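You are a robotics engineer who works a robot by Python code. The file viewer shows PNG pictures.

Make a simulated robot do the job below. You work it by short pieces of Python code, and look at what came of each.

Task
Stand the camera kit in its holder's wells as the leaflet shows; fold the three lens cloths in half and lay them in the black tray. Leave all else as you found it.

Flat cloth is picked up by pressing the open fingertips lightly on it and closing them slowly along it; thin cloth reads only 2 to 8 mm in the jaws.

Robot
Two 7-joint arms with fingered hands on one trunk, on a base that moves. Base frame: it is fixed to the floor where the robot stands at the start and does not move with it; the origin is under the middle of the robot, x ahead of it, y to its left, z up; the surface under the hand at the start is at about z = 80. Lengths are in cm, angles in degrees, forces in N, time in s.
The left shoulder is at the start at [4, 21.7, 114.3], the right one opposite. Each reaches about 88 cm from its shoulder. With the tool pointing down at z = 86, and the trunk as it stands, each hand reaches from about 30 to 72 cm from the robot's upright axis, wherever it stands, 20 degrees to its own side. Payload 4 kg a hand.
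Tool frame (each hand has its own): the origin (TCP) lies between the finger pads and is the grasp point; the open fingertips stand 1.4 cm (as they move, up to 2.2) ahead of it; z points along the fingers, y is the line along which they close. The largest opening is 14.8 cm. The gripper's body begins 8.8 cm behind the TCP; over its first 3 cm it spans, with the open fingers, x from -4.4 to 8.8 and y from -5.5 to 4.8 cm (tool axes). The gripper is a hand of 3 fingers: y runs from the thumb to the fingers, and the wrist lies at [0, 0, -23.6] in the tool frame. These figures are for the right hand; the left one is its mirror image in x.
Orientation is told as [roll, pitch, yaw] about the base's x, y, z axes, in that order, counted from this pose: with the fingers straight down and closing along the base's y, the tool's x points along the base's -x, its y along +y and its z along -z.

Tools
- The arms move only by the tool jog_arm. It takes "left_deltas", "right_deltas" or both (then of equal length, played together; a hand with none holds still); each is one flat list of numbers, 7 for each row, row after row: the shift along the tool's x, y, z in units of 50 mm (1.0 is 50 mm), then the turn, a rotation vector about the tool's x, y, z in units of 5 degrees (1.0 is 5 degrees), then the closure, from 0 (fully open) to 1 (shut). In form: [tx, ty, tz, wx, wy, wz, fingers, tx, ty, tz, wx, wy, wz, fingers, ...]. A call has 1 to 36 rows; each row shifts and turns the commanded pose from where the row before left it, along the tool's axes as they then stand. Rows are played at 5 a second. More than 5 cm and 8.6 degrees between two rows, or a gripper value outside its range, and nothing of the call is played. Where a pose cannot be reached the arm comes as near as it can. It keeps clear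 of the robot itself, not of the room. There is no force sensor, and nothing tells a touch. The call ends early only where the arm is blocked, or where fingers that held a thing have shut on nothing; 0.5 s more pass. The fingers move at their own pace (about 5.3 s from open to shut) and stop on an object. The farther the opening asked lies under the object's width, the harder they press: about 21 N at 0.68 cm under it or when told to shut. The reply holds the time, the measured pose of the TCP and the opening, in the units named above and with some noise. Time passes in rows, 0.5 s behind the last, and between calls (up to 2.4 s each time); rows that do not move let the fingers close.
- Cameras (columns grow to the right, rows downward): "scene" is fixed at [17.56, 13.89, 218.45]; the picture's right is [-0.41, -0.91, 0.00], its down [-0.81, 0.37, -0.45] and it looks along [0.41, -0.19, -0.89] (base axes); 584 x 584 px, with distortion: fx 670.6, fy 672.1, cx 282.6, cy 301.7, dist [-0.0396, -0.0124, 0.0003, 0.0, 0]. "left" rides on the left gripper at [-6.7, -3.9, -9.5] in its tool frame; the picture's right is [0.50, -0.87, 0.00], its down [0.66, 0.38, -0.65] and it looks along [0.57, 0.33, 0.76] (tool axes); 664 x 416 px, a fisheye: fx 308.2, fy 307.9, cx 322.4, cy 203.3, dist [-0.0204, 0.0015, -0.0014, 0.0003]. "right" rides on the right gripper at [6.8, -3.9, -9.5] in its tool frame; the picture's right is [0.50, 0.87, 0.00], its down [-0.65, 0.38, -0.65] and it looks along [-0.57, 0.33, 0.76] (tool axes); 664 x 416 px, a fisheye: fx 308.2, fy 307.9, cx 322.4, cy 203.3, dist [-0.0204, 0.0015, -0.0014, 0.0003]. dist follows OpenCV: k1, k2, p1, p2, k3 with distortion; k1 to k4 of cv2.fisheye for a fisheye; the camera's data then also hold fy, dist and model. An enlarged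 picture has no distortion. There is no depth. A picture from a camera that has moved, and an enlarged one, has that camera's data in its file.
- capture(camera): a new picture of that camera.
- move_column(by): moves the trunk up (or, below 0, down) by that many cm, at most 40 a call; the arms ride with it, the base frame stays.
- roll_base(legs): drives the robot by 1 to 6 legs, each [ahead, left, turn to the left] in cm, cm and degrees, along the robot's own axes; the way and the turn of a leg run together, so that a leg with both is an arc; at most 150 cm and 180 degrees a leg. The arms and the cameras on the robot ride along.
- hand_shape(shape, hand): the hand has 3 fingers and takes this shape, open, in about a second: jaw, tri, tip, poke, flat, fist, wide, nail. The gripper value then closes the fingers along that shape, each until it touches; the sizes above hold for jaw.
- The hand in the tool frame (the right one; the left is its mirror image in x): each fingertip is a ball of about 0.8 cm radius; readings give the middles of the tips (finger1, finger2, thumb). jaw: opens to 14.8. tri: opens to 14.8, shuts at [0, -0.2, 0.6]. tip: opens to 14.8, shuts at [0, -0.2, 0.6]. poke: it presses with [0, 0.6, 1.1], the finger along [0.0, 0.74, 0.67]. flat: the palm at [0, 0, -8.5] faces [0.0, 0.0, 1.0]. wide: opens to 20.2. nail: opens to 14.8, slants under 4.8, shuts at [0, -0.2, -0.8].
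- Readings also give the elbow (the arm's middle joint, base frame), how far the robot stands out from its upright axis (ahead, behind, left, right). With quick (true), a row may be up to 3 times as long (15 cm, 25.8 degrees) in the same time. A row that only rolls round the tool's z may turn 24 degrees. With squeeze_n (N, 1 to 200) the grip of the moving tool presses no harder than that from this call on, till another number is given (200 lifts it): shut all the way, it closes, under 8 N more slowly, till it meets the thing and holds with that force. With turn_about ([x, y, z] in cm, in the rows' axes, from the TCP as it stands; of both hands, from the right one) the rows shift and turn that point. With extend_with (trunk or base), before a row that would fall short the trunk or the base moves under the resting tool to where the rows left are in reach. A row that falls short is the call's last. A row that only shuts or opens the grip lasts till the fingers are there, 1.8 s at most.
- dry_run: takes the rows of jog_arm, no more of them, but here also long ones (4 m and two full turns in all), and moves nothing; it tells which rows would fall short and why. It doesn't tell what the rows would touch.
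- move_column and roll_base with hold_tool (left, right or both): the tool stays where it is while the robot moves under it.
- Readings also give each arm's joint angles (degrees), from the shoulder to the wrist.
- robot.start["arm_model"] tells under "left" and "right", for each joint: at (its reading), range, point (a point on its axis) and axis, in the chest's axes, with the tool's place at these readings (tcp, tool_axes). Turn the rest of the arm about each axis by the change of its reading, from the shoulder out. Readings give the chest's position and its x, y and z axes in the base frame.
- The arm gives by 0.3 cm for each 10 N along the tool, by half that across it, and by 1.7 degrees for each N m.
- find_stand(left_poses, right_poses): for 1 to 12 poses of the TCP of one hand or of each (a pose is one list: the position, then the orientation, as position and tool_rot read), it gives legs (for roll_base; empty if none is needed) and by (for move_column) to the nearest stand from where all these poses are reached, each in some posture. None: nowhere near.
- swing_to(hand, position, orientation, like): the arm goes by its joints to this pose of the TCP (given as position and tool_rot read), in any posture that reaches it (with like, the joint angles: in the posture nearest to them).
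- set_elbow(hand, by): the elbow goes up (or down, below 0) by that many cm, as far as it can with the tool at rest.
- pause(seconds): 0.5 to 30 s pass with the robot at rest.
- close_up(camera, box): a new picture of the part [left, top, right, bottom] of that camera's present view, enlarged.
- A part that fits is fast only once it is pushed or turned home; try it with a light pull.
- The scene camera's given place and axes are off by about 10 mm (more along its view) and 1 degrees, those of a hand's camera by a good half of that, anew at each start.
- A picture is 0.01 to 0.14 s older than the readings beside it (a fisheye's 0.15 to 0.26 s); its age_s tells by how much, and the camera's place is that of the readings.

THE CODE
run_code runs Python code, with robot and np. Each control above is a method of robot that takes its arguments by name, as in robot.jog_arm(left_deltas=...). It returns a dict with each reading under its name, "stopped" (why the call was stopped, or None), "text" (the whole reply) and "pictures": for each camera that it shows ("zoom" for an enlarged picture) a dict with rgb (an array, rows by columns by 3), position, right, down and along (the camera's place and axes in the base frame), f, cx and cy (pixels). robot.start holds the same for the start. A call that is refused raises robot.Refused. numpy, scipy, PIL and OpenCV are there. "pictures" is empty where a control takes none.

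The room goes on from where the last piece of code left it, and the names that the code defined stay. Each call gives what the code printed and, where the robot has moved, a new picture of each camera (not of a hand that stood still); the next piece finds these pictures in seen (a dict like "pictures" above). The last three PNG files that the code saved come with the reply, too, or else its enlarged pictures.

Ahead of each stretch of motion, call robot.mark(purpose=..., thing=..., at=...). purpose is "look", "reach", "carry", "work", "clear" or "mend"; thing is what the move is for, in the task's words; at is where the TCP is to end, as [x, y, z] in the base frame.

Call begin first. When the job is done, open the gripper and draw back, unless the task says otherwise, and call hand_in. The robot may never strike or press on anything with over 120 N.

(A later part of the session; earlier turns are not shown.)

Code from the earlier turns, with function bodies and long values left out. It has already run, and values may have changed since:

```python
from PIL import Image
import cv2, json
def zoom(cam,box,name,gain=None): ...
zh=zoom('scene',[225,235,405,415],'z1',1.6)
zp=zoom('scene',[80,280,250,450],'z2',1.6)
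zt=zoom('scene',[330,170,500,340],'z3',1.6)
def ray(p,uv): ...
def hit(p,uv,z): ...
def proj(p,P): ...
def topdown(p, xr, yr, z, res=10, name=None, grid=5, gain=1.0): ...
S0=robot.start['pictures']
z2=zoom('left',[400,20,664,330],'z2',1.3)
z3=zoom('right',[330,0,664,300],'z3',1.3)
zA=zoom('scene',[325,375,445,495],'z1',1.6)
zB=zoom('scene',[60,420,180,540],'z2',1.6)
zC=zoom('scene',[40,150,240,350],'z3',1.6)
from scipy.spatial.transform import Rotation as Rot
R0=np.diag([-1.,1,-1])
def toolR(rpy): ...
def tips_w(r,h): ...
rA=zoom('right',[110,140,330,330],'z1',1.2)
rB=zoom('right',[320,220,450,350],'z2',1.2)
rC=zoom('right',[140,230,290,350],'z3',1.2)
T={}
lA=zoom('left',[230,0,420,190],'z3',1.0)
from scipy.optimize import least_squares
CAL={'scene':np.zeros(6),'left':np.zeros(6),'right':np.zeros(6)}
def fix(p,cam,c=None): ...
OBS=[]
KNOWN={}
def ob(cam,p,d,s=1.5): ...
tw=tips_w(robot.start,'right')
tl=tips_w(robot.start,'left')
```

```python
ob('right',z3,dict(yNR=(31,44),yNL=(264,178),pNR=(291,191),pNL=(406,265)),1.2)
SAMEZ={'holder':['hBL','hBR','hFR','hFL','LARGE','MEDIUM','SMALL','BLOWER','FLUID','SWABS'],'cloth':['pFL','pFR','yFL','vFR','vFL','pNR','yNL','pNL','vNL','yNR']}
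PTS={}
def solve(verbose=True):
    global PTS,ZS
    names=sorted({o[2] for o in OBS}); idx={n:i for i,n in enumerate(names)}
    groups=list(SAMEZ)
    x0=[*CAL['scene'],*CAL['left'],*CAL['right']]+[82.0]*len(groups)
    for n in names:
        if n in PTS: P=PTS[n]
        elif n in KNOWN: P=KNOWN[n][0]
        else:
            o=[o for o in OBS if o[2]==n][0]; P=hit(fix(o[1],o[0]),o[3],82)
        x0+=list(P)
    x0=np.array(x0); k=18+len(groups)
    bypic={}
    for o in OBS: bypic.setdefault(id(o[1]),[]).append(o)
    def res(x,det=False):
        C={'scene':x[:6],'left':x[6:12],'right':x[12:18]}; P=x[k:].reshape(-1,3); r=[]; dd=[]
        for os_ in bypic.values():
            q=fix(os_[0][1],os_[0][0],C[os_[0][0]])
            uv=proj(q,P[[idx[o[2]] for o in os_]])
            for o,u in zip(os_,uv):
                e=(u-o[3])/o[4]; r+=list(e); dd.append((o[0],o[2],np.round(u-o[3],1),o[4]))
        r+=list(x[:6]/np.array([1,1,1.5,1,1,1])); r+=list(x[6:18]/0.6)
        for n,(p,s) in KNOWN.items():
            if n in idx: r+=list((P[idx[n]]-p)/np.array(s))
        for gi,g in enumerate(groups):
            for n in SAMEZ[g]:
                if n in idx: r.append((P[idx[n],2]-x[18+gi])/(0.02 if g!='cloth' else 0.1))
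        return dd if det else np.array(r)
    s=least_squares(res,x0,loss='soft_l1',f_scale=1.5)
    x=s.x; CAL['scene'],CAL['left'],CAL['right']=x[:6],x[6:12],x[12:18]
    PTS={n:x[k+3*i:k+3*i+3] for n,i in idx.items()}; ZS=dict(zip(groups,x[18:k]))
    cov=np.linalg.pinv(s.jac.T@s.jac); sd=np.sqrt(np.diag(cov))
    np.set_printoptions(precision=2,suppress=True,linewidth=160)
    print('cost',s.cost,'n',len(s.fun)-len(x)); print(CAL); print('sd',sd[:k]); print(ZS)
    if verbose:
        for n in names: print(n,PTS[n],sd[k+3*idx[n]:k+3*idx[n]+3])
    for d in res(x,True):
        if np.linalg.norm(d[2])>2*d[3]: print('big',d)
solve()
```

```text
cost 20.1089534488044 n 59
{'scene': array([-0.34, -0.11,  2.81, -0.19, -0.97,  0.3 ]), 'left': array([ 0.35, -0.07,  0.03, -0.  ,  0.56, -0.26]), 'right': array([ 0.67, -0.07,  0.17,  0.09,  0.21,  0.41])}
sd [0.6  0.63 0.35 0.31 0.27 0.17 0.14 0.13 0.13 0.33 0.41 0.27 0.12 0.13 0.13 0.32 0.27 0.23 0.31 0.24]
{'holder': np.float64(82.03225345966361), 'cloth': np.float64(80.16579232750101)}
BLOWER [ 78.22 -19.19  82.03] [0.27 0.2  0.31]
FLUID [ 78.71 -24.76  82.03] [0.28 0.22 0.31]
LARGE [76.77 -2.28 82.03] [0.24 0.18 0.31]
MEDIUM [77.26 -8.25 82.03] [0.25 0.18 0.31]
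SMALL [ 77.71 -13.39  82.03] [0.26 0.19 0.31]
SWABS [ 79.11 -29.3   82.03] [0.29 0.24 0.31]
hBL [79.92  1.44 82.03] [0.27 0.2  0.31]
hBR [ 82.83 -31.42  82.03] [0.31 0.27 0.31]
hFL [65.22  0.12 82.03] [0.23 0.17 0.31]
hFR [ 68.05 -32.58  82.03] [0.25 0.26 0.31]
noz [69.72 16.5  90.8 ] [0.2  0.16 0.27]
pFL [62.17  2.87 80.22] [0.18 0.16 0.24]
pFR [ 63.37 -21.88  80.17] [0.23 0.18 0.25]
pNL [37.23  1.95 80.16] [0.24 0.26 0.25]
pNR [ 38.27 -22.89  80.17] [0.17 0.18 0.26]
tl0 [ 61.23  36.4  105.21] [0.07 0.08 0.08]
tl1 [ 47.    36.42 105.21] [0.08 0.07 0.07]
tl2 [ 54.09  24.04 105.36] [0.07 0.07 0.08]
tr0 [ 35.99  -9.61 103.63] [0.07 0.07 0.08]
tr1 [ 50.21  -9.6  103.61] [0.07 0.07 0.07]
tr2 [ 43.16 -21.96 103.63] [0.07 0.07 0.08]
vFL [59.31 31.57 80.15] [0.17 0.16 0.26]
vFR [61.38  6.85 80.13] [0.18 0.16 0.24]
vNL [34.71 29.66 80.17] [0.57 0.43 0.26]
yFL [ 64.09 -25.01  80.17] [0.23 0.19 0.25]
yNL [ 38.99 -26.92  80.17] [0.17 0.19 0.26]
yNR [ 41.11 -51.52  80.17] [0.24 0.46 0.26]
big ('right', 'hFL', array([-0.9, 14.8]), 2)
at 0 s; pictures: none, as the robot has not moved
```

```python
OBS[:]=[o for o in OBS if not(o[0]=='right' and o[2]=='hFL')]
ob('right',rA,dict(hFL=(646,309)),2)
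zl=zoom('scene',[200,225,330,355],'z1',1.6)
solve(False)
def tri(lst):
    A=np.zeros((3,3));b=np.zeros(3); rs=[]
    for cam,p,uv in lst:
        q=fix(p,cam); d=ray(q,uv)[0]; M=np.eye(3)-np.outer(d,d); A+=M; b+=M@q['position']; rs.append((M,q['position']))
    P=np.linalg.solve(A,b)
    return P,[round(float(np.linalg.norm(M@(P-o))),2) for M,o in rs]
def H(cam,p,uv,z): return hit(fix(p,cam),uv,z)
print('large top',tri([('scene',zh,(270,53)),('right',rC,(140,285))]))
print('fluid top',tri([('scene',zh,(62,99)),('right',rC,(427,421))]))
print('medium top',tri([('scene',zp,(178,174)),('right',rB,(174,539))]))
print('block1 top',tri([('scene',zp,(493,47)),('right',rC,(574,365))]))
print('block2 top',tri([('scene',zp,(64,317)),('right',rB,(414,531))]))
print('wristA top',tri([('scene',zp,(524,400)),('right',rB,(202,172))]))
print('wristB top',tri([('scene',zp,(194,463)),('right',rB,(516,380))]))
print('depth end',tri([('scene',zp,(345,273)),('right',rB,(163,362))]))
print('small top',[H('scene',zp,(354,91),z) for z in (83,84,85)], H('scene',zp,(361,112),80))
print('swab',H('scene',zA,(454,291),80),tri([('scene',zA,(476,249)),('right',z3,(256,214))]))
print('table back edge',H('scene',zp,[(0,229),(470,0)],80),H('scene',zt,(0,190),80))
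print('table right edge',H('scene',zt,[(584,513),(490,392)],80))
print('table front edge',H('scene',zA,[(215,584),(584,375)],80))
for z in (82,83,84): print('tray',H('scene',zt,[(42,150),(252,46),(497,360),(275,478)],z))
print('tray bottom',H('scene',zt,[(280,492),(488,385)],80))
for z in (100,105,110,115,120): print('shelf',z,H('scene',zC,[(112,100),(272,403)],z).ravel(),H('scene',S0['scene'],[(413,153)],z))
```

```text
cost 10.155524483112275 n 59
{'scene': array([-0.35, -0.01,  2.79, -0.14, -0.96,  0.3 ]), 'left': array([ 0.34, -0.06,  0.03,  0.03,  0.59, -0.26]), 'right': array([ 0.69, -0.09,  0.16,  0.04,  0.16,  0.33])}
sd [0.6  0.62 0.35 0.3  0.27 0.17 0.14 0.12 0.13 0.33 0.41 0.27 0.12 0.13 0.13 0.32 0.26 0.22 0.29 0.23]
{'holder': np.float64(82.12814168293332), 'cloth': np.float64(80.18619152538848)}
large top (array([ 88.7 , -21.53,  85.66]), [0.02, 0.02])
fluid top (array([89.89, -6.44, 88.26]), [0.03, 0.03])
medium top (array([87.19, 21.32, 84.71]), [0.03, 0.03])
block1 top (array([87.11, -0.03, 84.82]), [0.09, 0.09])
block2 top (array([80.88, 30.75, 84.77]), [0.0, 0.0])
wristA top (array([64.5 ,  7.05, 84.1 ]), [0.01, 0.01])
wristB top (array([69.14, 26.44, 84.09]), [0.1, 0.1])
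depth end (array([77.28, 14.1 , 82.7 ]), [0.08, 0.08])
small top [array([88.91,  9.12, 83.  ]), array([88.38,  9.16, 84.  ]), array([87.85,  9.19, 85.  ])] [88.84  9.14 80.  ]
swab [ 42.43 -25.02  80.  ] (array([ 42.02, -24.29,  88.89]), [0.15, 0.15])
table back edge [[90.7  33.37 80.  ]
 [93.67 -0.54 80.  ]] [ 96.22 -30.89  80.  ]
table right edge [[ 57.75 -54.5   80.  ]
 [ 67.99 -53.66  80.  ]]
table front edge [[ 35.78 -10.15  80.  ]
 [ 37.03 -28.22  80.  ]]
tray [[ 96.84 -34.37  82.  ]
 [ 98.54 -52.    82.  ]
 [ 69.15 -54.35  82.  ]
 [ 67.62 -36.72  82.  ]]
tray [[ 96.26 -34.01  83.  ]
 [ 97.95 -51.5   83.  ]
 [ 68.78 -53.84  83.  ]
 [ 67.26 -36.34  83.  ]]
tray [[ 95.68 -33.65  84.  ]
 [ 97.35 -51.01  84.  ]
 [ 68.4  -53.34  84.  ]
 [ 66.9  -35.96  84.  ]]
tray bottom [[ 67.32 -37.27  80.  ]
 [ 68.51 -53.81  80.  ]]
shelf 100 [116.99  20.12 100.    87.88  17.35 100.  ] [ 93.96 -48.87 100.  ]
shelf 105 [112.76  19.84 105.    84.9   17.19 105.  ] [ 90.72 -46.17 105.  ]
shelf 110 [108.53  19.56 110.    81.92  17.03 110.  ] [ 87.48 -43.48 110.  ]
shelf 115 [104.3   19.29 115.    78.95  16.88 115.  ] [ 84.24 -40.78 115.  ]
shelf 120 [100.07  19.01 120.    75.97  16.72 120.  ] [ 81.01 -38.08 120.  ]
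at 0 s; pictures: z1.png
```

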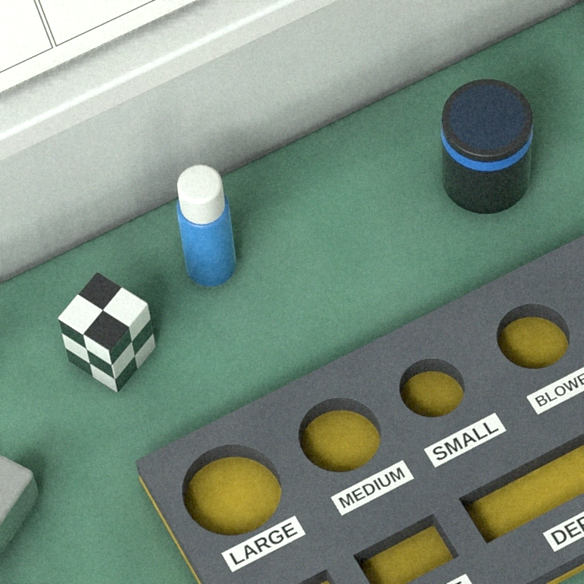

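```python
zc=zoom('scene',[330,0,530,200],'z1',2.0)
zd=zoom('scene',[430,420,584,574],'z2',2.0)
ze=zoom('left',[0,0,250,250],'z3',1.2)
```

```text
at 0 s; pictures: z1.png, z2.png, z3.png
```

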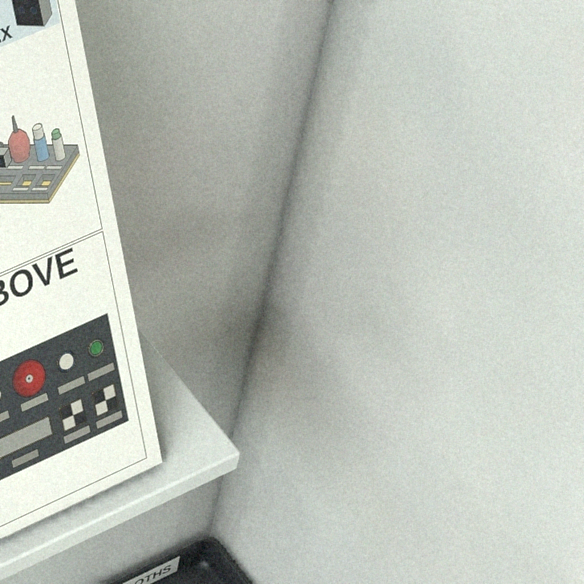

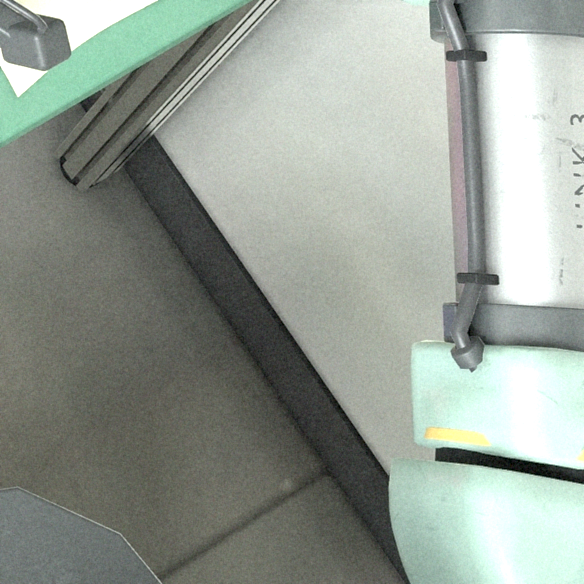

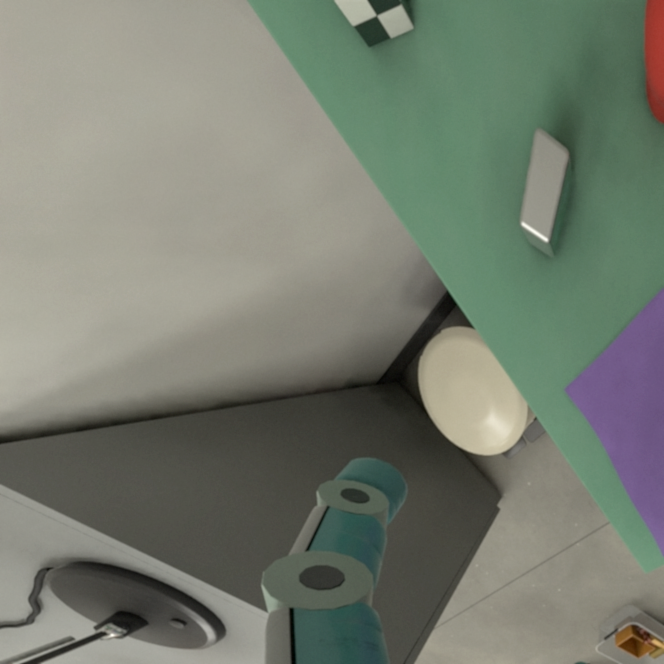

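```python
print('right baseboard',H('scene',zd,[(127,172),(330,476),(405,580)],0))
print('leg',H('scene',zd,[(62,170),(78,190)],0))
print('back baseboard',H('left',ze,[(455,305),(398,381)],0))
print('right baseboard from right cam',H('right',z3,[(266,20),(258,150)],0))
for z in (84,100,120,140): print('corner',z,H('scene',zc,[(213,530),(250,365),(330,5)],z))
for z in (122,125,128,131): print('shelf',z,H('scene',zC,[(112,100),(272,403),(272,416)],z).ravel(),H('scene',zc,[(239,452),(140,333)],z).ravel())
# robot column top / base
for z in (20,25,30,90,100,105): print('col',z,H('scene',S0['scene'],[(372,567),(410,553),(440,549),(457,559),(470,580),(340,580)],z)[:,:2].ravel())
for z in (10,20,30): print('base',z,H('right',z3,[(345,110),(346,160),(362,196),(385,208),(425,210)],z)[:,:2].ravel())
```

```text
right baseboard [[ 41.35 -56.12   0.  ]
 [ 13.06 -58.31   0.  ]
 [  3.89 -59.42   0.  ]]
leg [[ 43.81 -51.09   0.  ]
 [ 41.75 -51.47   0.  ]]
back baseboard [[88.6  56.47  0.  ]
 [85.31 86.61  0.  ]]
right baseboard from right cam [[  5.62 -60.45   0.  ]
 [ 37.88 -55.97   0.  ]]
corner 84 [[ 97.66 -51.29  84.  ]
 [112.06 -62.92  84.  ]
 [149.   -92.66  84.  ]]
corner 100 [[ 88.1  -43.42 100.  ]
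 [100.76 -53.63 100.  ]
 [133.23 -79.76 100.  ]]
corner 120 [[ 76.16 -33.57 120.  ]
 [ 86.63 -42.02 120.  ]
 [113.5  -63.64 120.  ]]
corner 140 [[ 64.22 -23.72 140.  ]
 [ 72.51 -30.41 140.  ]
 [ 93.78 -47.53 140.  ]]
shelf 122 [ 98.38  18.9  122.    74.78  16.66 122.    74.01  16.91 122.  ] [ 79.47 -36.87 122.    90.47 -35.83 122.  ]
shelf 125 [ 95.84  18.73 125.    73.    16.56 125.    72.25  16.81 125.  ] [ 77.54 -35.25 125.    88.18 -34.24 125.  ]
shelf 128 [ 93.3   18.57 128.    71.21  16.47 128.    70.49  16.71 128.  ] [ 75.6  -33.64 128.    85.9  -32.66 128.  ]
shelf 131 [ 90.76  18.4  131.    69.43  16.37 131.    68.73  16.6  131.  ] [ 73.67 -32.02 131.    83.61 -31.08 131.  ]
col 20 [ 25.77 -12.53  24.66 -23.75  22.13 -31.81  17.88 -34.76  11.7  -35.23  26.4   -3.08]
col 25 [ 25.6  -11.86  24.51 -22.8   22.04 -30.65  17.91 -33.52  11.88 -33.98  26.21  -2.65]
col 30 [ 25.42 -11.19  24.37 -21.84  21.96 -29.49  17.93 -32.29  12.06 -32.73  26.01  -2.23]
col 90 [ 23.3   -3.17  22.59 -10.38  20.96 -15.56  18.23 -17.45  14.25 -17.76  23.71   2.91]
col 100 [ 22.95  -1.83  22.29  -8.47  20.79 -13.23  18.28 -14.98  14.62 -15.26  23.32   3.77]
col 105 [ 22.77  -1.16  22.15  -7.51  20.71 -12.07  18.31 -13.74  14.8  -14.01  23.13   4.19]
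base 10 [  9.96 -25.15  20.94 -17.47  27.17  -3.75  24.95   9.58  15.04  28.5 ]
base 20 [ 12.48 -24.36  22.4  -17.42  28.02  -5.03  26.03   7.02  17.07  24.11]
base 30 [ 15.   -23.57  23.86 -17.37  28.88  -6.3   27.1    4.46  19.1   19.72]
at 0 s; pictures: none, as the robot has not moved
```

```python
topdown(fix(zh,'scene'),(63,85),(-35,4),82.13,40,'z1',grid=2,gain=1.5)
zq=zoom('scene',[110,285,230,405],'tmp'); zr=zoom('scene',[85,340,205,460],'tmp'); zs=zoom('scene',[150,330,270,450],'tmp')
topdown(fix(zp,'scene'),(60,92),(-4,35),84.3,30,'z2',grid=2,gain=1.7)
r=robot.dry_run(right_deltas=[0,0,0,0,0,0,0]); print({k:v for k,v in r.items() if k!='pictures'})
```

```text
{'stopped': None, 'text': 'every row is in reach\nright fingertips at the last pose, as now bent (base frame): [[35.9, -9.7, 103.7], [50.1, -9.7, 103.7], [43.0, -22.0, 103.7]]', 'every row is in reach': '', 'right fingertips at the last pose, as now bent (base frame)': [[35.9, -9.7, 103.7], [50.1, -9.7, 103.7], [43.0, -22.0, 103.7]]}
at 0 s; pictures: scene, z1.png, tmp.png, z2.png
```

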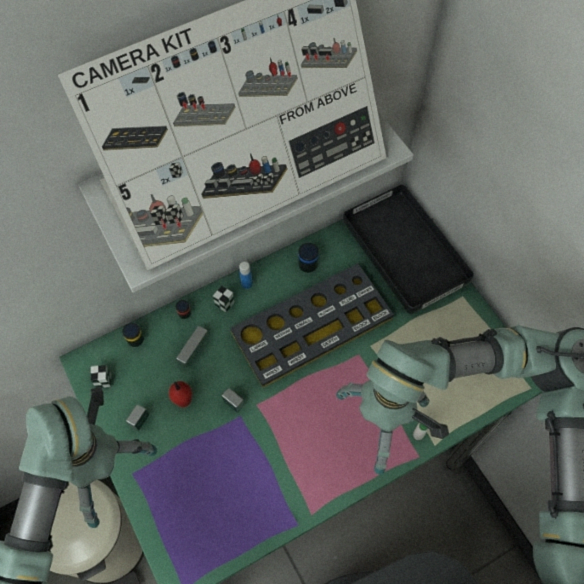

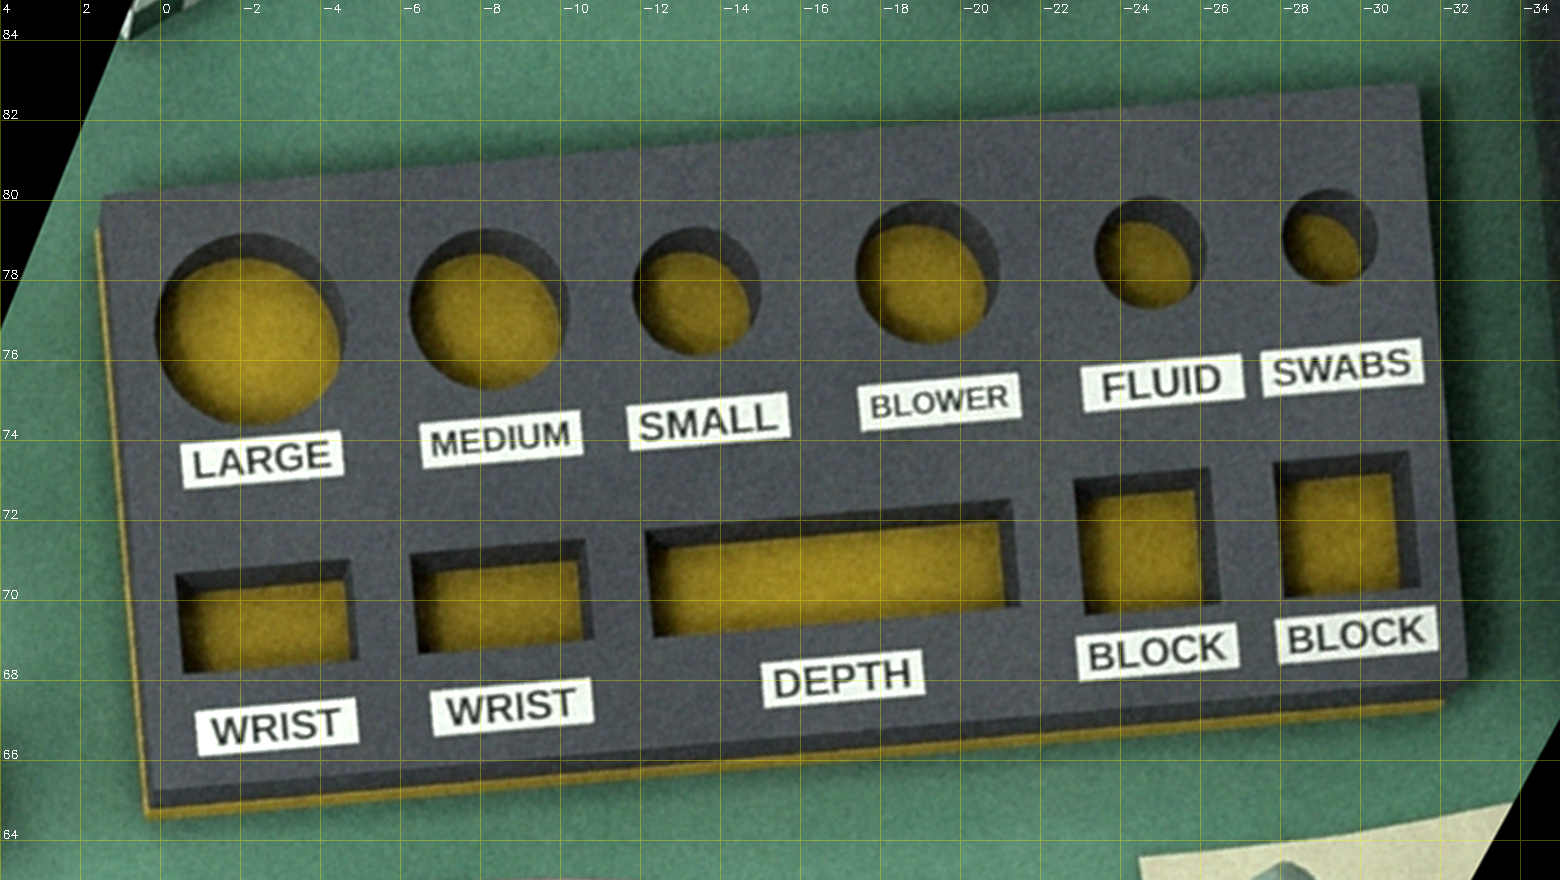

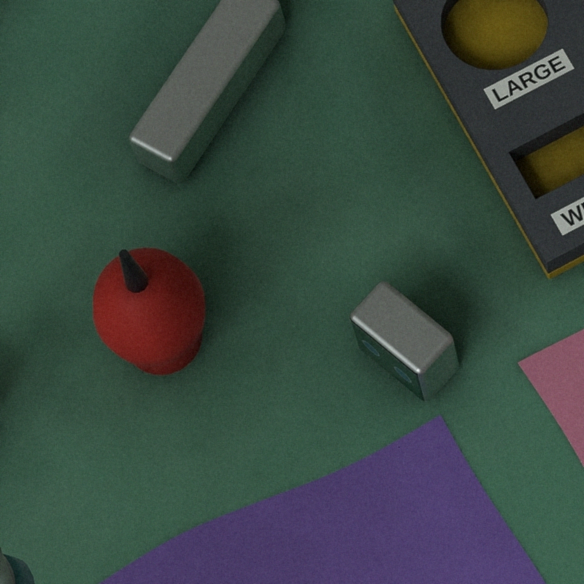

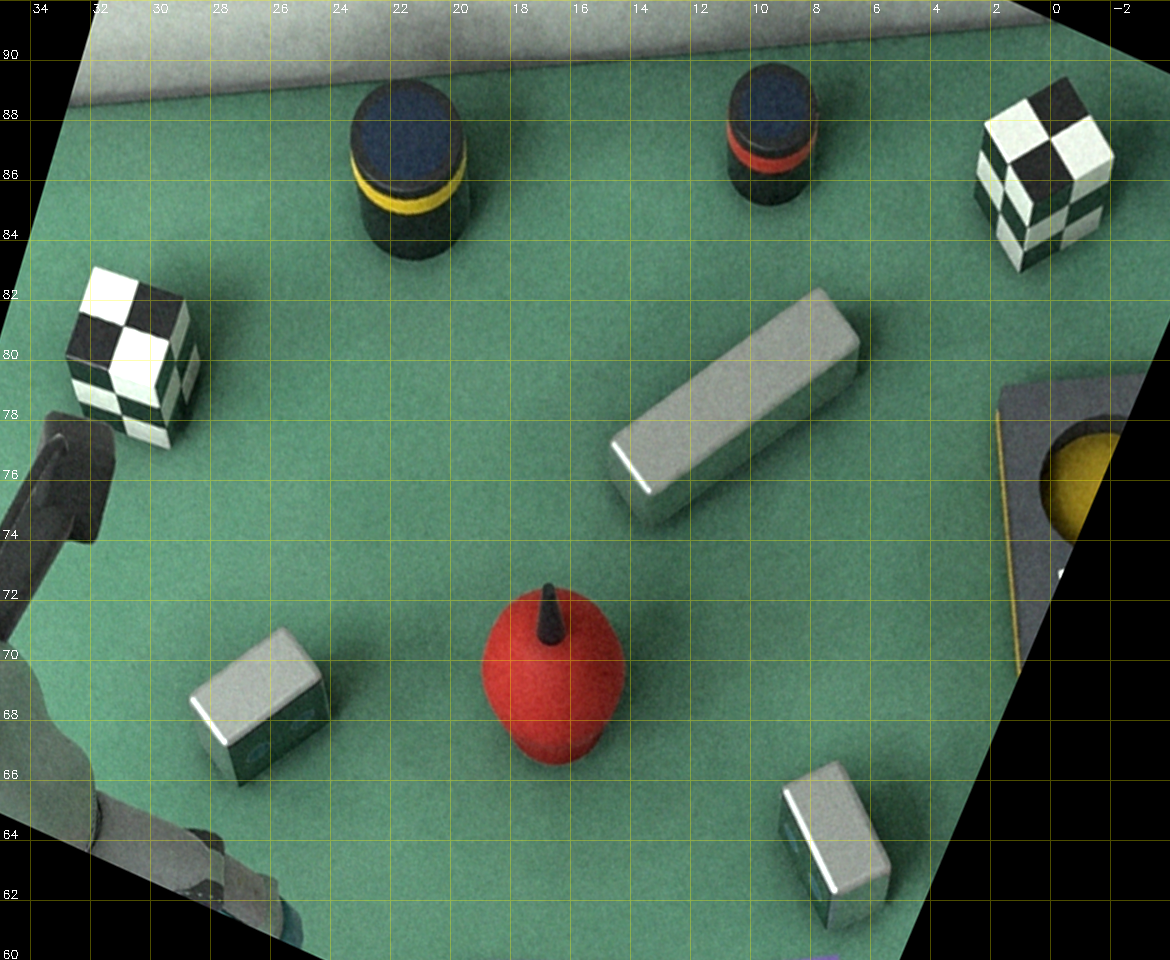

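```python
AM=robot.start['arm_model']
def rotm(a,t):
    return Rot.from_rotvec(np.array(a)/np.linalg.norm(a)*np.radians(t)).as_matrix()
def fk(h,q):
    m=AM[h]; R=np.eye(3); t=np.zeros(3); pts=[]; axs=[]
    for i in range(7):
        p=np.array(m['point'][i]); a=np.array(m['axis'][i])
        pts.append(R@p+t); axs.append(R@a)
        Ri=rotm(a,q[i]-m['at'][i]); t=R@(p-Ri@p)+t; R=R@Ri
    return R@np.array(m['tcp'])+t, R@np.array(m['tool_axes']).T, np.array(pts), np.array(axs)
def chest(bx,by,hd,z=114.22):
    Rc=rotm([0,0,1],hd); return np.array([bx,by,z])+Rc@np.array([0.84,-0.16,0]),Rc
def ik(h,ch,P,R,q0,it=60):
    c,Rc=ch; P=Rc.T@(np.array(P)-c); R=Rc.T@R; q=np.array(q0,float); lim=np.array(AM[h]['range'])
    for _ in range(it):
        p,r,pts,axs=fk(h,q)
        e=np.r_[P-p,20*Rot.from_matrix(R@r.T).as_rotvec()]
        if np.linalg.norm(e)<0.01: break
        J=np.vstack([np.cross(axs,p-pts).T,20*axs.T])
        dq=np.degrees(J.T@np.linalg.solve(J@J.T+1.0*np.eye(6),e))
        dq*=min(1,10/np.abs(dq).max()); q=np.clip(q+dq,lim[:,0],lim[:,1])
    p,r,pts,axs=fk(h,q)
    return q,np.linalg.norm(np.r_[P-p,20*Rot.from_matrix(R@r.T).as_rotvec()]),pts@Rc.T+c
def ori(yaw,tilt=0,az=5):
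    # fingers lean toward azimuth az by tilt
    return rotm([np.sin(np.radians(az)),-np.cos(np.radians(az)),0],tilt)@rotm([0,0,1],yaw)@R0
print(ori(0,13,0)[:,2])
ch=chest(8,2,48); print('shoulder',ch[0]+ch[1]@np.array(AM['right']['point'][1]))
q0=robot.start['right_joint angles']
def walk(h,ch,q,seq):
    p,r,_,_=fk(h,q); p=ch[1]@p+ch[0]; r=ch[1]@r
    for name,P,R in seq:
        rv=Rot.from_matrix(R@r.T).as_rotvec(); n=12; worst=0
        for k in range(1,n+1):
            q,e,pts=ik(h,ch,p+(np.array(P)-p)*k/n,Rot.from_rotvec(rv*k/n).as_matrix()@r,q); worst=max(worst,e)
        p=np.array(P,float); r=R
        print(name,'err %.2f'%worst,np.round(q),'elbow',np.round(pts[3]),'wrist',np.round(pts[5]))
    return q
seq=[('large',(88.7,-21.5,85),ori(5,10)),('L',(76.8,-2.3,85.5),ori(5,10)),('medium',(87.2,21.3,84),ori(5,13)),('M',(77.3,-8.3,84.5),ori(5,13)),('small',(88.7,9.1,83.5),ori(5,13)),('blower',(69.7,16.5,85.5),ori(5,0)),('fluid',(89.9,-6.4,87),ori(5,13)),('swab',(42.2,-24.6,86),ori(5,0)),('S',(79,-29.3,86.5),ori(5,0)),('w',(70,-9,84),ori(-85)),('wa',(64.5,7,84),ori(-153)),('w',(70,-9,84),ori(-85)),('b2',(81,30.7,84),ori(-20,8,35)),('tray',(91,-43.5,82),ori(-30,30,-30))]
walk('right',ch,q0,seq);
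```

```text
[ 0.22  0.   -0.97]
shoulder [ 27.14  -9.45 114.31]
large err 0.01 [  79.   85.  -91.   59. -111.   83.   83.] elbow [ 58. -29. 113.] wrist [ 85. -22. 108.]
L err 0.00 [  81.   81.  -91.  100. -129.   92.  127.] elbow [ 59. -27. 113.] wrist [ 73.  -3. 109.]
medium err 0.01 [  82.   35.  -89.   36. -126.   88.  111.] elbow [ 62.   2. 110.] wrist [ 82.  21. 107.]
M err 0.00 [  78.   89.  -91.  103. -129.   84.  126.] elbow [ 57. -31. 114.] wrist [ 72.  -9. 107.]
small err 0.00 [  81.   54.  -90.   57. -125.   86.  113.] elbow [ 64. -11. 111.] wrist [ 83.   9. 106.]
blower err 0.00 [  84.   54.  -90.   90. -125.  102.  137.] elbow [ 64. -11. 112.] wrist [ 70.  16. 109.]
fluid err 0.00 [  84.   73.  -91.   65. -122.   87.  101.] elbow [ 61. -22. 113.] wrist [ 85.  -7. 110.]
swab err 7.73 [  77.  145. -106.  144. -131.   83.  120.] elbow [ 26. -46. 120.] wrist [ 45. -29. 109.]
S err 3.86 [  73.   99.  -86.   72. -111.   94.   77.] elbow [ 52. -36. 115.] wrist [ 79. -29. 110.]
w err 13.80 [ 138.   92. -147.  108. -125.   96.  172.] elbow [ 56. -32. 113.] wrist [ 70.  -9. 109.]
wa err 34.78 [  13.   44.   13.  129. -164.  164.  172.] elbow [ 52. -20.  90.] wrist [ 60.  -2. 109.]
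w err 32.00 [  -2.   64.   17.  108. -164.  143.  172.] elbow [ 53. -30.  99.] wrist [ 70.  -9. 108.]
b2 err 2.27 [  77.   19.  -48.   23. -162.  101.  125.] elbow [ 58.  10. 108.] wrist [ 78.  29. 107.]
tray err 0.01 [  8.  92. -51.  45. -87.  43. 116.] elbow [ 56. -32. 114.] wrist [ 81. -38. 102.]
at 0 s; pictures: none, as the robot has not moved
```

```python
seq=[('medium',(87.2,21.3,84),ori(5,13)),('M',(77.3,-8.3,84.5),ori(5,13)),('large',(88.7,-21.5,85),ori(5,10)),('small',(88.7,9.1,83.5),ori(5,13)),('blower',(69.7,16.5,85.5),ori(5,0)),('fluid',(89.9,-6.4,87),ori(5,13)),('F',(78.7,-24.8,87),ori(5,13)),('swab',(42.2,-24.6,86),ori(5,0)),('S',(79,-29.3,86.5),ori(5,0)),('w',(70,-9,84),ori(35)),('wa',(64.5,7,84),ori(86)),('w',(70,-9,84),ori(155)),('b2',(81,30.7,84),ori(200,8,35))]
for st in ((8,11,42),(8,14,38)):
    ch=chest(*st); print(st,'shoulder',ch[0]+ch[1]@np.array(AM['right']['point'][1]))
    walk('right',ch,q0,seq)
print(robot.find_stand(right_poses=[[87.2,21.3,84,0,-13,0],[88.7,-21.5,85,0,-10,0],[42.2,-24.6,86,0,0,0],[89.9,-6.4,87,0,-13,0]])['text'])
```

```text
(8, 11, 42) shoulder [ 25.84  -2.38 114.31]
medium err 0.00 [  79.   40.  -80.   49. -135.   93.  109.] elbow [ 62.   1. 109.] wrist [ 82.  21. 107.]
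M err 0.00 [  65.   90.  -78.   98. -125.   81.  115.] elbow [ 52. -28. 114.] wrist [ 72.  -9. 107.]
large err 0.01 [  70.   78.  -76.   42. -114.   87.   65.] elbow [ 57. -22. 111.] wrist [ 85. -22. 108.]
small err 0.00 [  75.   56.  -79.   59. -132.   90.  104.] elbow [ 62.  -9. 109.] wrist [ 83.   9. 106.]
blower err 0.00 [  76.   58.  -80.   96. -132.  108.  129.] elbow [ 61. -10. 110.] wrist [ 70.  16. 109.]
fluid err 0.00 [  76.   71.  -78.   59. -125.   90.   89.] elbow [ 59. -18. 112.] wrist [ 85.  -7. 110.]
F err 0.00 [  68.  102.  -84.   81. -108.   75.   86.] elbow [ 47. -32. 116.] wrist [ 73. -25. 110.]
swab err 0.00 [  66.  144. -104.  142. -119.   68.  107.] elbow [ 23. -37. 125.] wrist [ 42. -25. 110.]
S err 0.01 [  58.   93.  -72.   56. -110.   96.   61.] elbow [ 51. -29. 115.] wrist [ 79. -29. 110.]
w err 0.00 [  58.   93.  -72.  103. -119.   90.   81.] elbow [ 51. -29. 114.] wrist [ 70.  -9. 108.]
wa err 0.00 [  64.   74.  -72.  115. -132.  105.   53.] elbow [ 58. -20. 110.] wrist [ 65.   7. 108.]
w err 0.00 [  63.   93.  -77.  103. -119.   91.  -39.] elbow [ 51. -29. 114.] wrist [ 70.  -9. 108.]
b2 err 0.00 [  80.   31.  -80.   47. -132.   96.  -81.] elbow [ 61.   7. 109.] wrist [ 78.  29. 107.]
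(8, 14, 38) shoulder [ 24.86  -0.59 114.31]
medium err 0.00 [  79.   37.  -80.   47. -135.   92.  106.] elbow [ 61.   2. 109.] wrist [ 82.  21. 107.]
M err 0.00 [  66.   87.  -78.   95. -125.   82.  110.] elbow [ 51. -26. 113.] wrist [ 72.  -9. 107.]
large err 0.01 [  74.   70.  -77.   30. -116.   89.   56.] elbow [ 57. -18. 111.] wrist [ 85. -22. 108.]
small err 0.01 [  76.   52.  -79.   56. -131.   89.  101.] elbow [ 61.  -7. 109.] wrist [ 83.   9. 106.]
blower err 0.00 [  77.   57.  -81.   95. -132.  108.  126.] elbow [ 60. -10. 110.] wrist [ 70.  16. 109.]
fluid err 0.00 [  78.   67.  -79.   54. -125.   90.   84.] elbow [ 58. -16. 111.] wrist [ 85.  -7. 110.]
F err 0.00 [  69.   97.  -82.   76. -109.   78.   81.] elbow [ 46. -30. 115.] wrist [ 73. -25. 110.]
swab err 0.00 [  66.  141. -101.  138. -116.   69.  101.] elbow [ 21. -36. 124.] wrist [ 42. -25. 110.]
S err 0.01 [  62.   86.  -68.   47. -119.  102.   52.] elbow [ 51. -26. 113.] wrist [ 79. -29. 110.]
w err 0.00 [  58.   90.  -70.  100. -120.   93.   76.] elbow [ 50. -27. 114.] wrist [ 70.  -9. 108.]
wa err 0.00 [  65.   73.  -72.  114. -133.  106.   49.] elbow [ 56. -20. 109.] wrist [ 65.   7. 108.]
w err 0.00 [  65.   90.  -77.  100. -120.   93.  -44.] elbow [ 50. -27. 114.] wrist [ 70.  -9. 108.]
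b2 err 0.00 [  80.   29.  -81.   47. -131.   96.  -83.] elbow [ 60.   8. 109.] wrist [ 78.  29. 107.]
legs: [[15.0, 0.0, 0.0], [0.0, 0.0, 90.0]]
by: 0.0
at 0 s; pictures: scene
```

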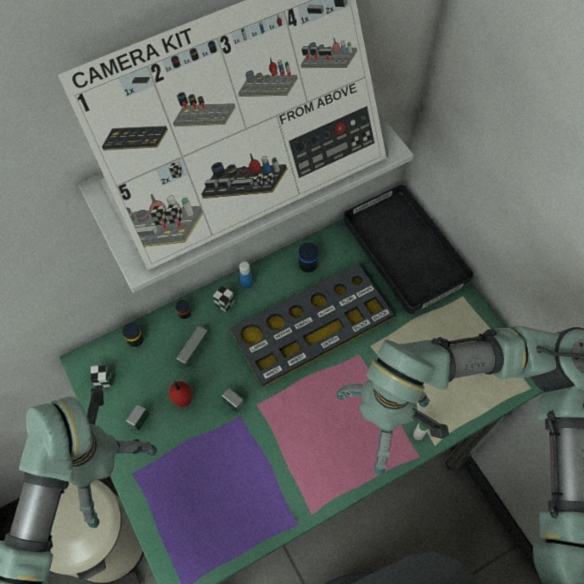

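```python
from scipy.interpolate import PchipInterpolator
from scipy.spatial.transform import Slerp
LAST=dict(robot.start)
def upd(r,show=True):
    for k,v in r.items():
        if k not in('pictures','text'): LAST[k]=v
    if show: print(r['text'])
    return r
def base_leg(x,y,hd):
    bx,by,bh=LAST['robot x, y, heading']; th=np.radians(hd-bh)
    d=rotm([0,0,1],-bh)[:2,:2]@np.array([x-bx,y-by])
    k=1 if abs(th)<1e-4 else (th/2)/np.sin(th/2)
    v=rotm([0,0,1],-np.degrees(th)/2)[:2,:2]@d*k
    return [float(v[0]),float(v[1]),float(np.degrees(th))]
print('table corner',H('left',lA,(497,651),80))
leg=base_leg(7,10,43); print(leg)
robot.mark(purpose='reach',thing='large lens',at=[88.7,-21.5,85])
r=upd(robot.roll_base(legs=[leg]))
```

```text
table corner [32.42 33.25 80.  ]
[10.62936444441854, 6.547787557813587, 42.8]
time: 2.5
left_position: [25.47, 69.94, 105.99]
left_tool_rot: [0.0, 0.0, 42.5]
left_width: 14.78
left_shape: jaw
left_fingertips: [[-7.09, 4.16, 0.67], [7.1, 4.15, 0.67], [0.06, -8.17, 0.53]]
left_joint angles: [111.5, 45.8, -97.0, 81.5, -120.3, 124.9, -97.9]
left_elbow: [-1.7, 63.6, 124.1]
right_position: [48.39, 28.64, 104.25]
right_tool_rot: [0.0, 0.1, 42.6]
right_width: 14.78
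right_shape: jaw
right_fingertips: [[7.08, 4.06, 0.64], [-7.11, 4.12, 0.6], [-0.09, -8.25, 0.61]]
right_joint angles: [100.5, 34.2, -77.4, 111.9, -122.1, 130.4, 123.2]
right_elbow: [60.2, 4.3, 120.8]
trunk travel left (down, up): [-31.4, 19.2]
robot x, y, heading: [7.25, 9.76, 42.7]
stands out: [64.0, 28.0, 53.0, 47.0]
chest position: [7.77, 10.03, 114.23]
chest axes: [[0.7364, 0.6765, -0.0042], [-0.6765, 0.7364, 0.0006], [0.0035, 0.0024, 1.0]]
at 3 s; pictures: scene, right, left
```

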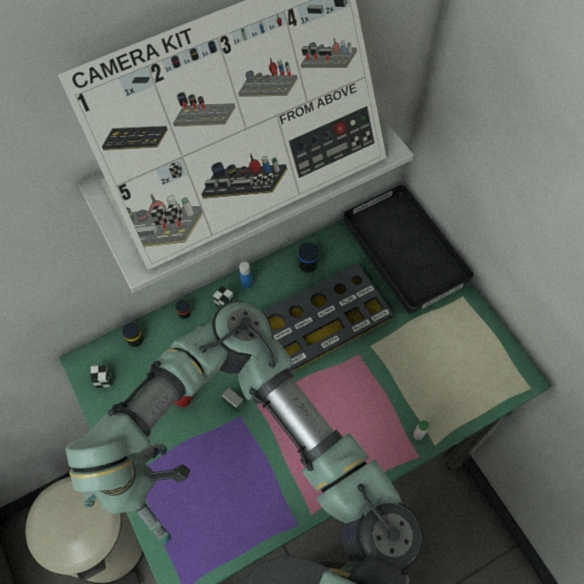

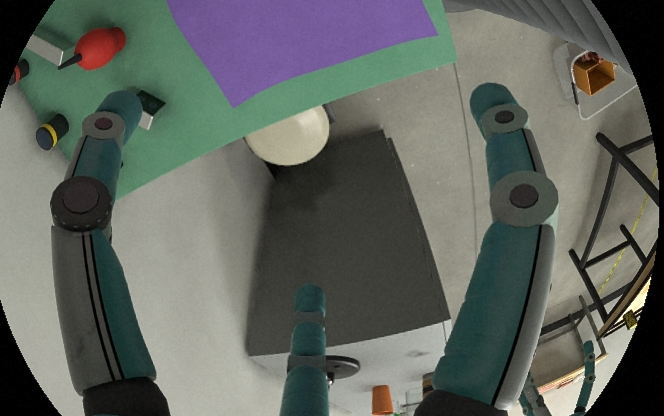

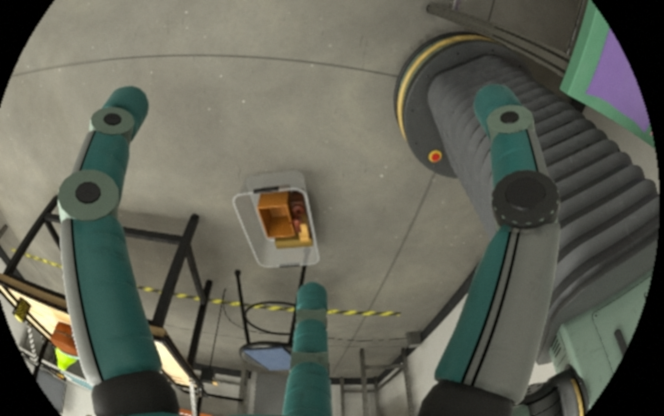

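```python
r2A=zoom('right',[190,0,470,130],'z1',1.0)
s2A=zoom('scene',[55,400,215,560],'z2',1.6)
l2A=zoom('left',[500,0,664,200],'z3',1.0)
s2B=robot.close_up(camera='scene',box=[360,280,560,480])['pictures']['zoom']
q=LAST['right_joint angles']
c=np.array(LAST['chest position']); Rc=np.array(LAST['chest axes']).T
p,R,pts,axs=fk('right',q); print(Rc@p+c,pts@Rc.T+c,axs@Rc.T)
print(proj(fix(s2A,'scene'),pts[4:]@Rc.T+c),proj(fix(s2A,'scene'),tips_w(LAST,'right')),s2A['f']/np.linalg.norm(Rc@pts[5]+c-s2A['position']))
print(proj(fix(r2A,'right'),[PTS['vFL'],PTS['vNL'],[32.42,33.25,80]]),proj(fix(l2A,'left'),[PTS['vNL'],[32.42,33.25,80]]))
```

```text
[ 48.09  28.25 104.51] [[ 20.27   1.54 114.3 ]
 [ 25.01  -3.62 114.29]
 [ 35.75  -2.14 115.93]
 [ 60.24   4.15 120.74]
 [ 58.07  12.81 123.61]
 [ 48.04  28.18 128.08]
 [ 48.06  28.2  122.58]] [[ 0.68 -0.74 -0.  ]
 [ 0.13  0.12 -0.98]
 [ 0.98  0.14  0.15]
 [-0.1  -0.34  0.94]
 [-0.53  0.81  0.24]
 [-0.84  0.21 -0.5 ]
 [ 0.    0.   -1.  ]]
[[ 495.41 -127.83]
 [ 181.56  223.85]
 [ 217.49  257.21]] [[402.75 496.82]
 [126.43 369.29]
 [389.87 180.89]] 24.997500600856856
[[140.41 460.98]
 [551.98 283.65]
 [596.69 342.28]] [[393.5  498.97]
 [342.53 513.68]]
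at 3 s; pictures: z1.png, z2.png, z3.png
```

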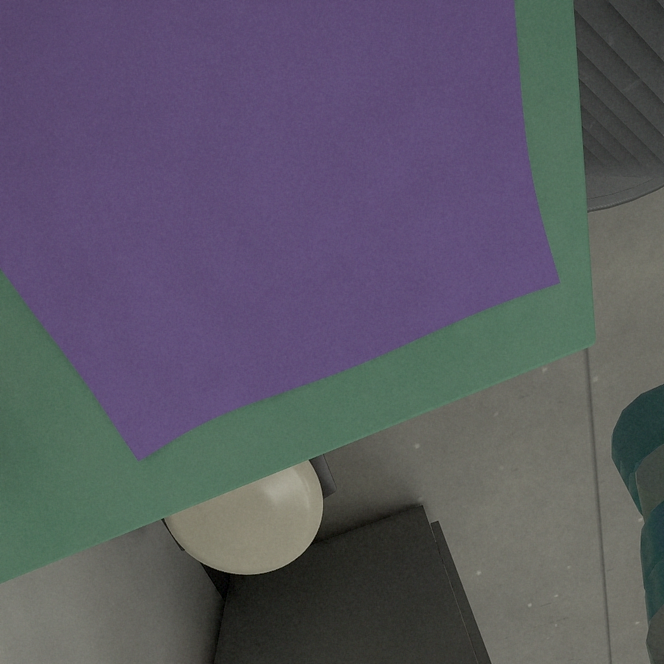

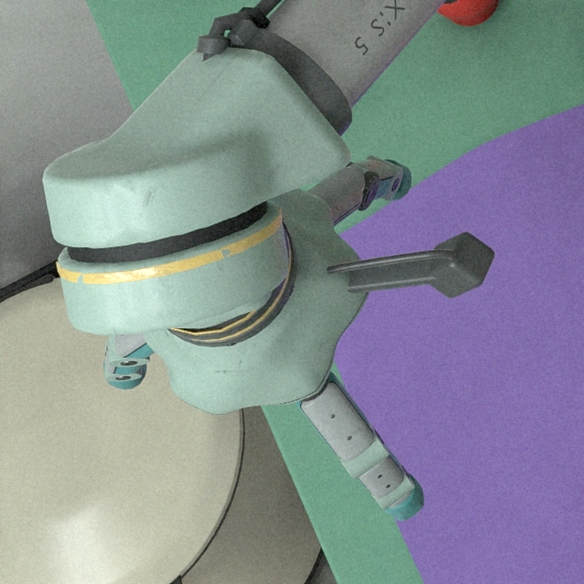

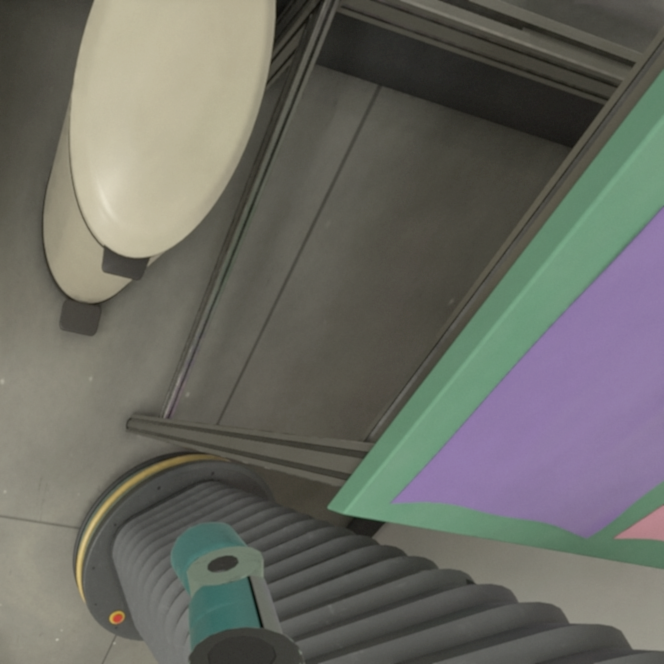

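```python
ob('right',r2A,dict(vFL=(141,460),vNL=(559,283),tNL=(594,342)),2.5)
ob('left',l2A,dict(vNL=(393,502),tNL=(343,512)),2.5)
ob('left',lA,dict(vNL=(551,598),tNL=(497,651)),2.5)
tw=tips_w(LAST,'right')
for i in range(3): KNOWN['t2r%d'%i]=(tw[i],[.08]*3)
ob('scene',s2A,dict(t2r0=(403,498),t2r1=(126,370),t2r2=(393,180)),3)
CMD={}
def sync(h):
    CMD[h]=[np.array(LAST[h+'_position'],float),toolR(LAST[h+'_tool_rot']),CMD[h][2] if h in CMD else 0.0]
sync('right'); sync('left')
def clo(w): return float(np.clip(1-w/14.8,0,1))
def plan(h,wps,v=3.5,w=7.5,start=None,ease=True,nmin=1):
    """wps: list of (P,R or None,closure or None). smooth path; returns list of poses"""
    P0,Ra,c0=start or CMD[h]
    Ps=[P0];Rs=[Ra];cs=[c0]
    for P,R,c in wps:
        Ps.append(np.array(P,float) if P is not None else Ps[-1]); Rs.append(R if R is not None else Rs[-1]); cs.append(c if c is not None else cs[-1])
    Ps=np.array(Ps); rots=Rot.from_matrix(np.array(Rs))
    d=[max(np.linalg.norm(Ps[i+1]-Ps[i])/v,np.degrees((rots[i].inv()*rots[i+1]).magnitude())/w,0.3) for i in range(len(Ps)-1)]
    s=np.r_[0,np.cumsum(d)]
    f=PchipInterpolator(s,Ps); sl=Slerp(s,rots)
    n=max(nmin,int(np.ceil(s[-1]+(1.5 if ease and s[-1]>1.5 else 0))))
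    while True:
        wt=np.ones(n)
        if ease and n>=3:
            wt[0]=0.5; wt[-1]=0.35
            if n>=5: wt[-2]=0.7
        t=np.clip(np.cumsum(wt)/wt.sum()*s[-1],0,s[-1])
        out=[(f(x),sl(x).as_matrix(),float(np.interp(x,s,cs))) for x in t]
        ok=True; pp,rr=P0,Ra
        for P,R,c in out:
            if np.linalg.norm(P-pp)>4.9 or np.degrees(Rot.from_matrix(rr.T@R).magnitude())>8.5: ok=False
            pp,rr=P,R
        if ok: return out
        n+=1
def rows(h,poses,start=None):
    pp,rr,_=start or CMD[h]; out=[]
    for P,R,c in poses:
        out+=list(rr.T@(P-pp)/5)+list(np.degrees(Rot.from_matrix(rr.T@R).as_rotvec())/5)+[c]; pp,rr=P,R
    return [float(x) for x in out]
def brief(h):
    R=toolR(LAST[h+'_tool_rot']); e=np.degrees(Rot.from_matrix(R@CMD[h][1].T).as_rotvec())
    print(h,'t',LAST['time'],'pos',LAST[h+'_position'],'rot',LAST[h+'_tool_rot'],'w',LAST[h+'_width'],'| off',np.array(LAST[h+'_position'])-CMD[h][0],e,'\n  tips',LAST[h+'_fingertips'],'q',LAST[h+'_joint angles'],'elbow',LAST[h+'_elbow'],'chest z',LAST['chest position'][2])
def play(h,poses,check=True,**kw):
    assert len(poses)<=36,len(poses)
    rw=rows(h,poses)
    if check:
        d=robot.dry_run(**{h+'_deltas':rw})
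        if 'every row is in reach' not in d['text']: print('DRY:',d['text']); raise Exception('not in reach')
    r=upd(robot.jog_arm(**{h+'_deltas':rw},**kw),False)
    CMD[h]=[poses[-1][0],poses[-1][1],poses[-1][2]]
    if r['stopped']: print('STOPPED',r['stopped']); print(r['text'])
    brief(h); return r
def go(h,wps,v=3.5,w=7.5,hold=0,nmin=1,**kw):
    ps=plan(h,wps,v,w,nmin=nmin); ps+= [ps[-1]]*hold
    return play(h,ps,**kw)
robot.mark(purpose='reach',thing='large lens',at=[88.7,-21.5,85])
r=go('right',[((66,-14,95),ori(5,8),clo(8.5))],v=4)
```

```text
right t 6.0 pos [66.04, -13.98, 94.93] rot [0.2, -7.8, 5.1] w 8.21 | off [ 0.04  0.02 -0.07] [0.18 0.22 0.13] 
  tips [[4.23, 2.39, 0.64], [-4.17, 2.45, 0.6], [-0.03, -4.87, 0.64]] q [92.5, 106.1, -83.5, 117.1, -129.7, 113.5, 100.8] elbow [43.9, -34.9, 114.3] chest z 114.22
at 6 s; pictures: scene, right
```

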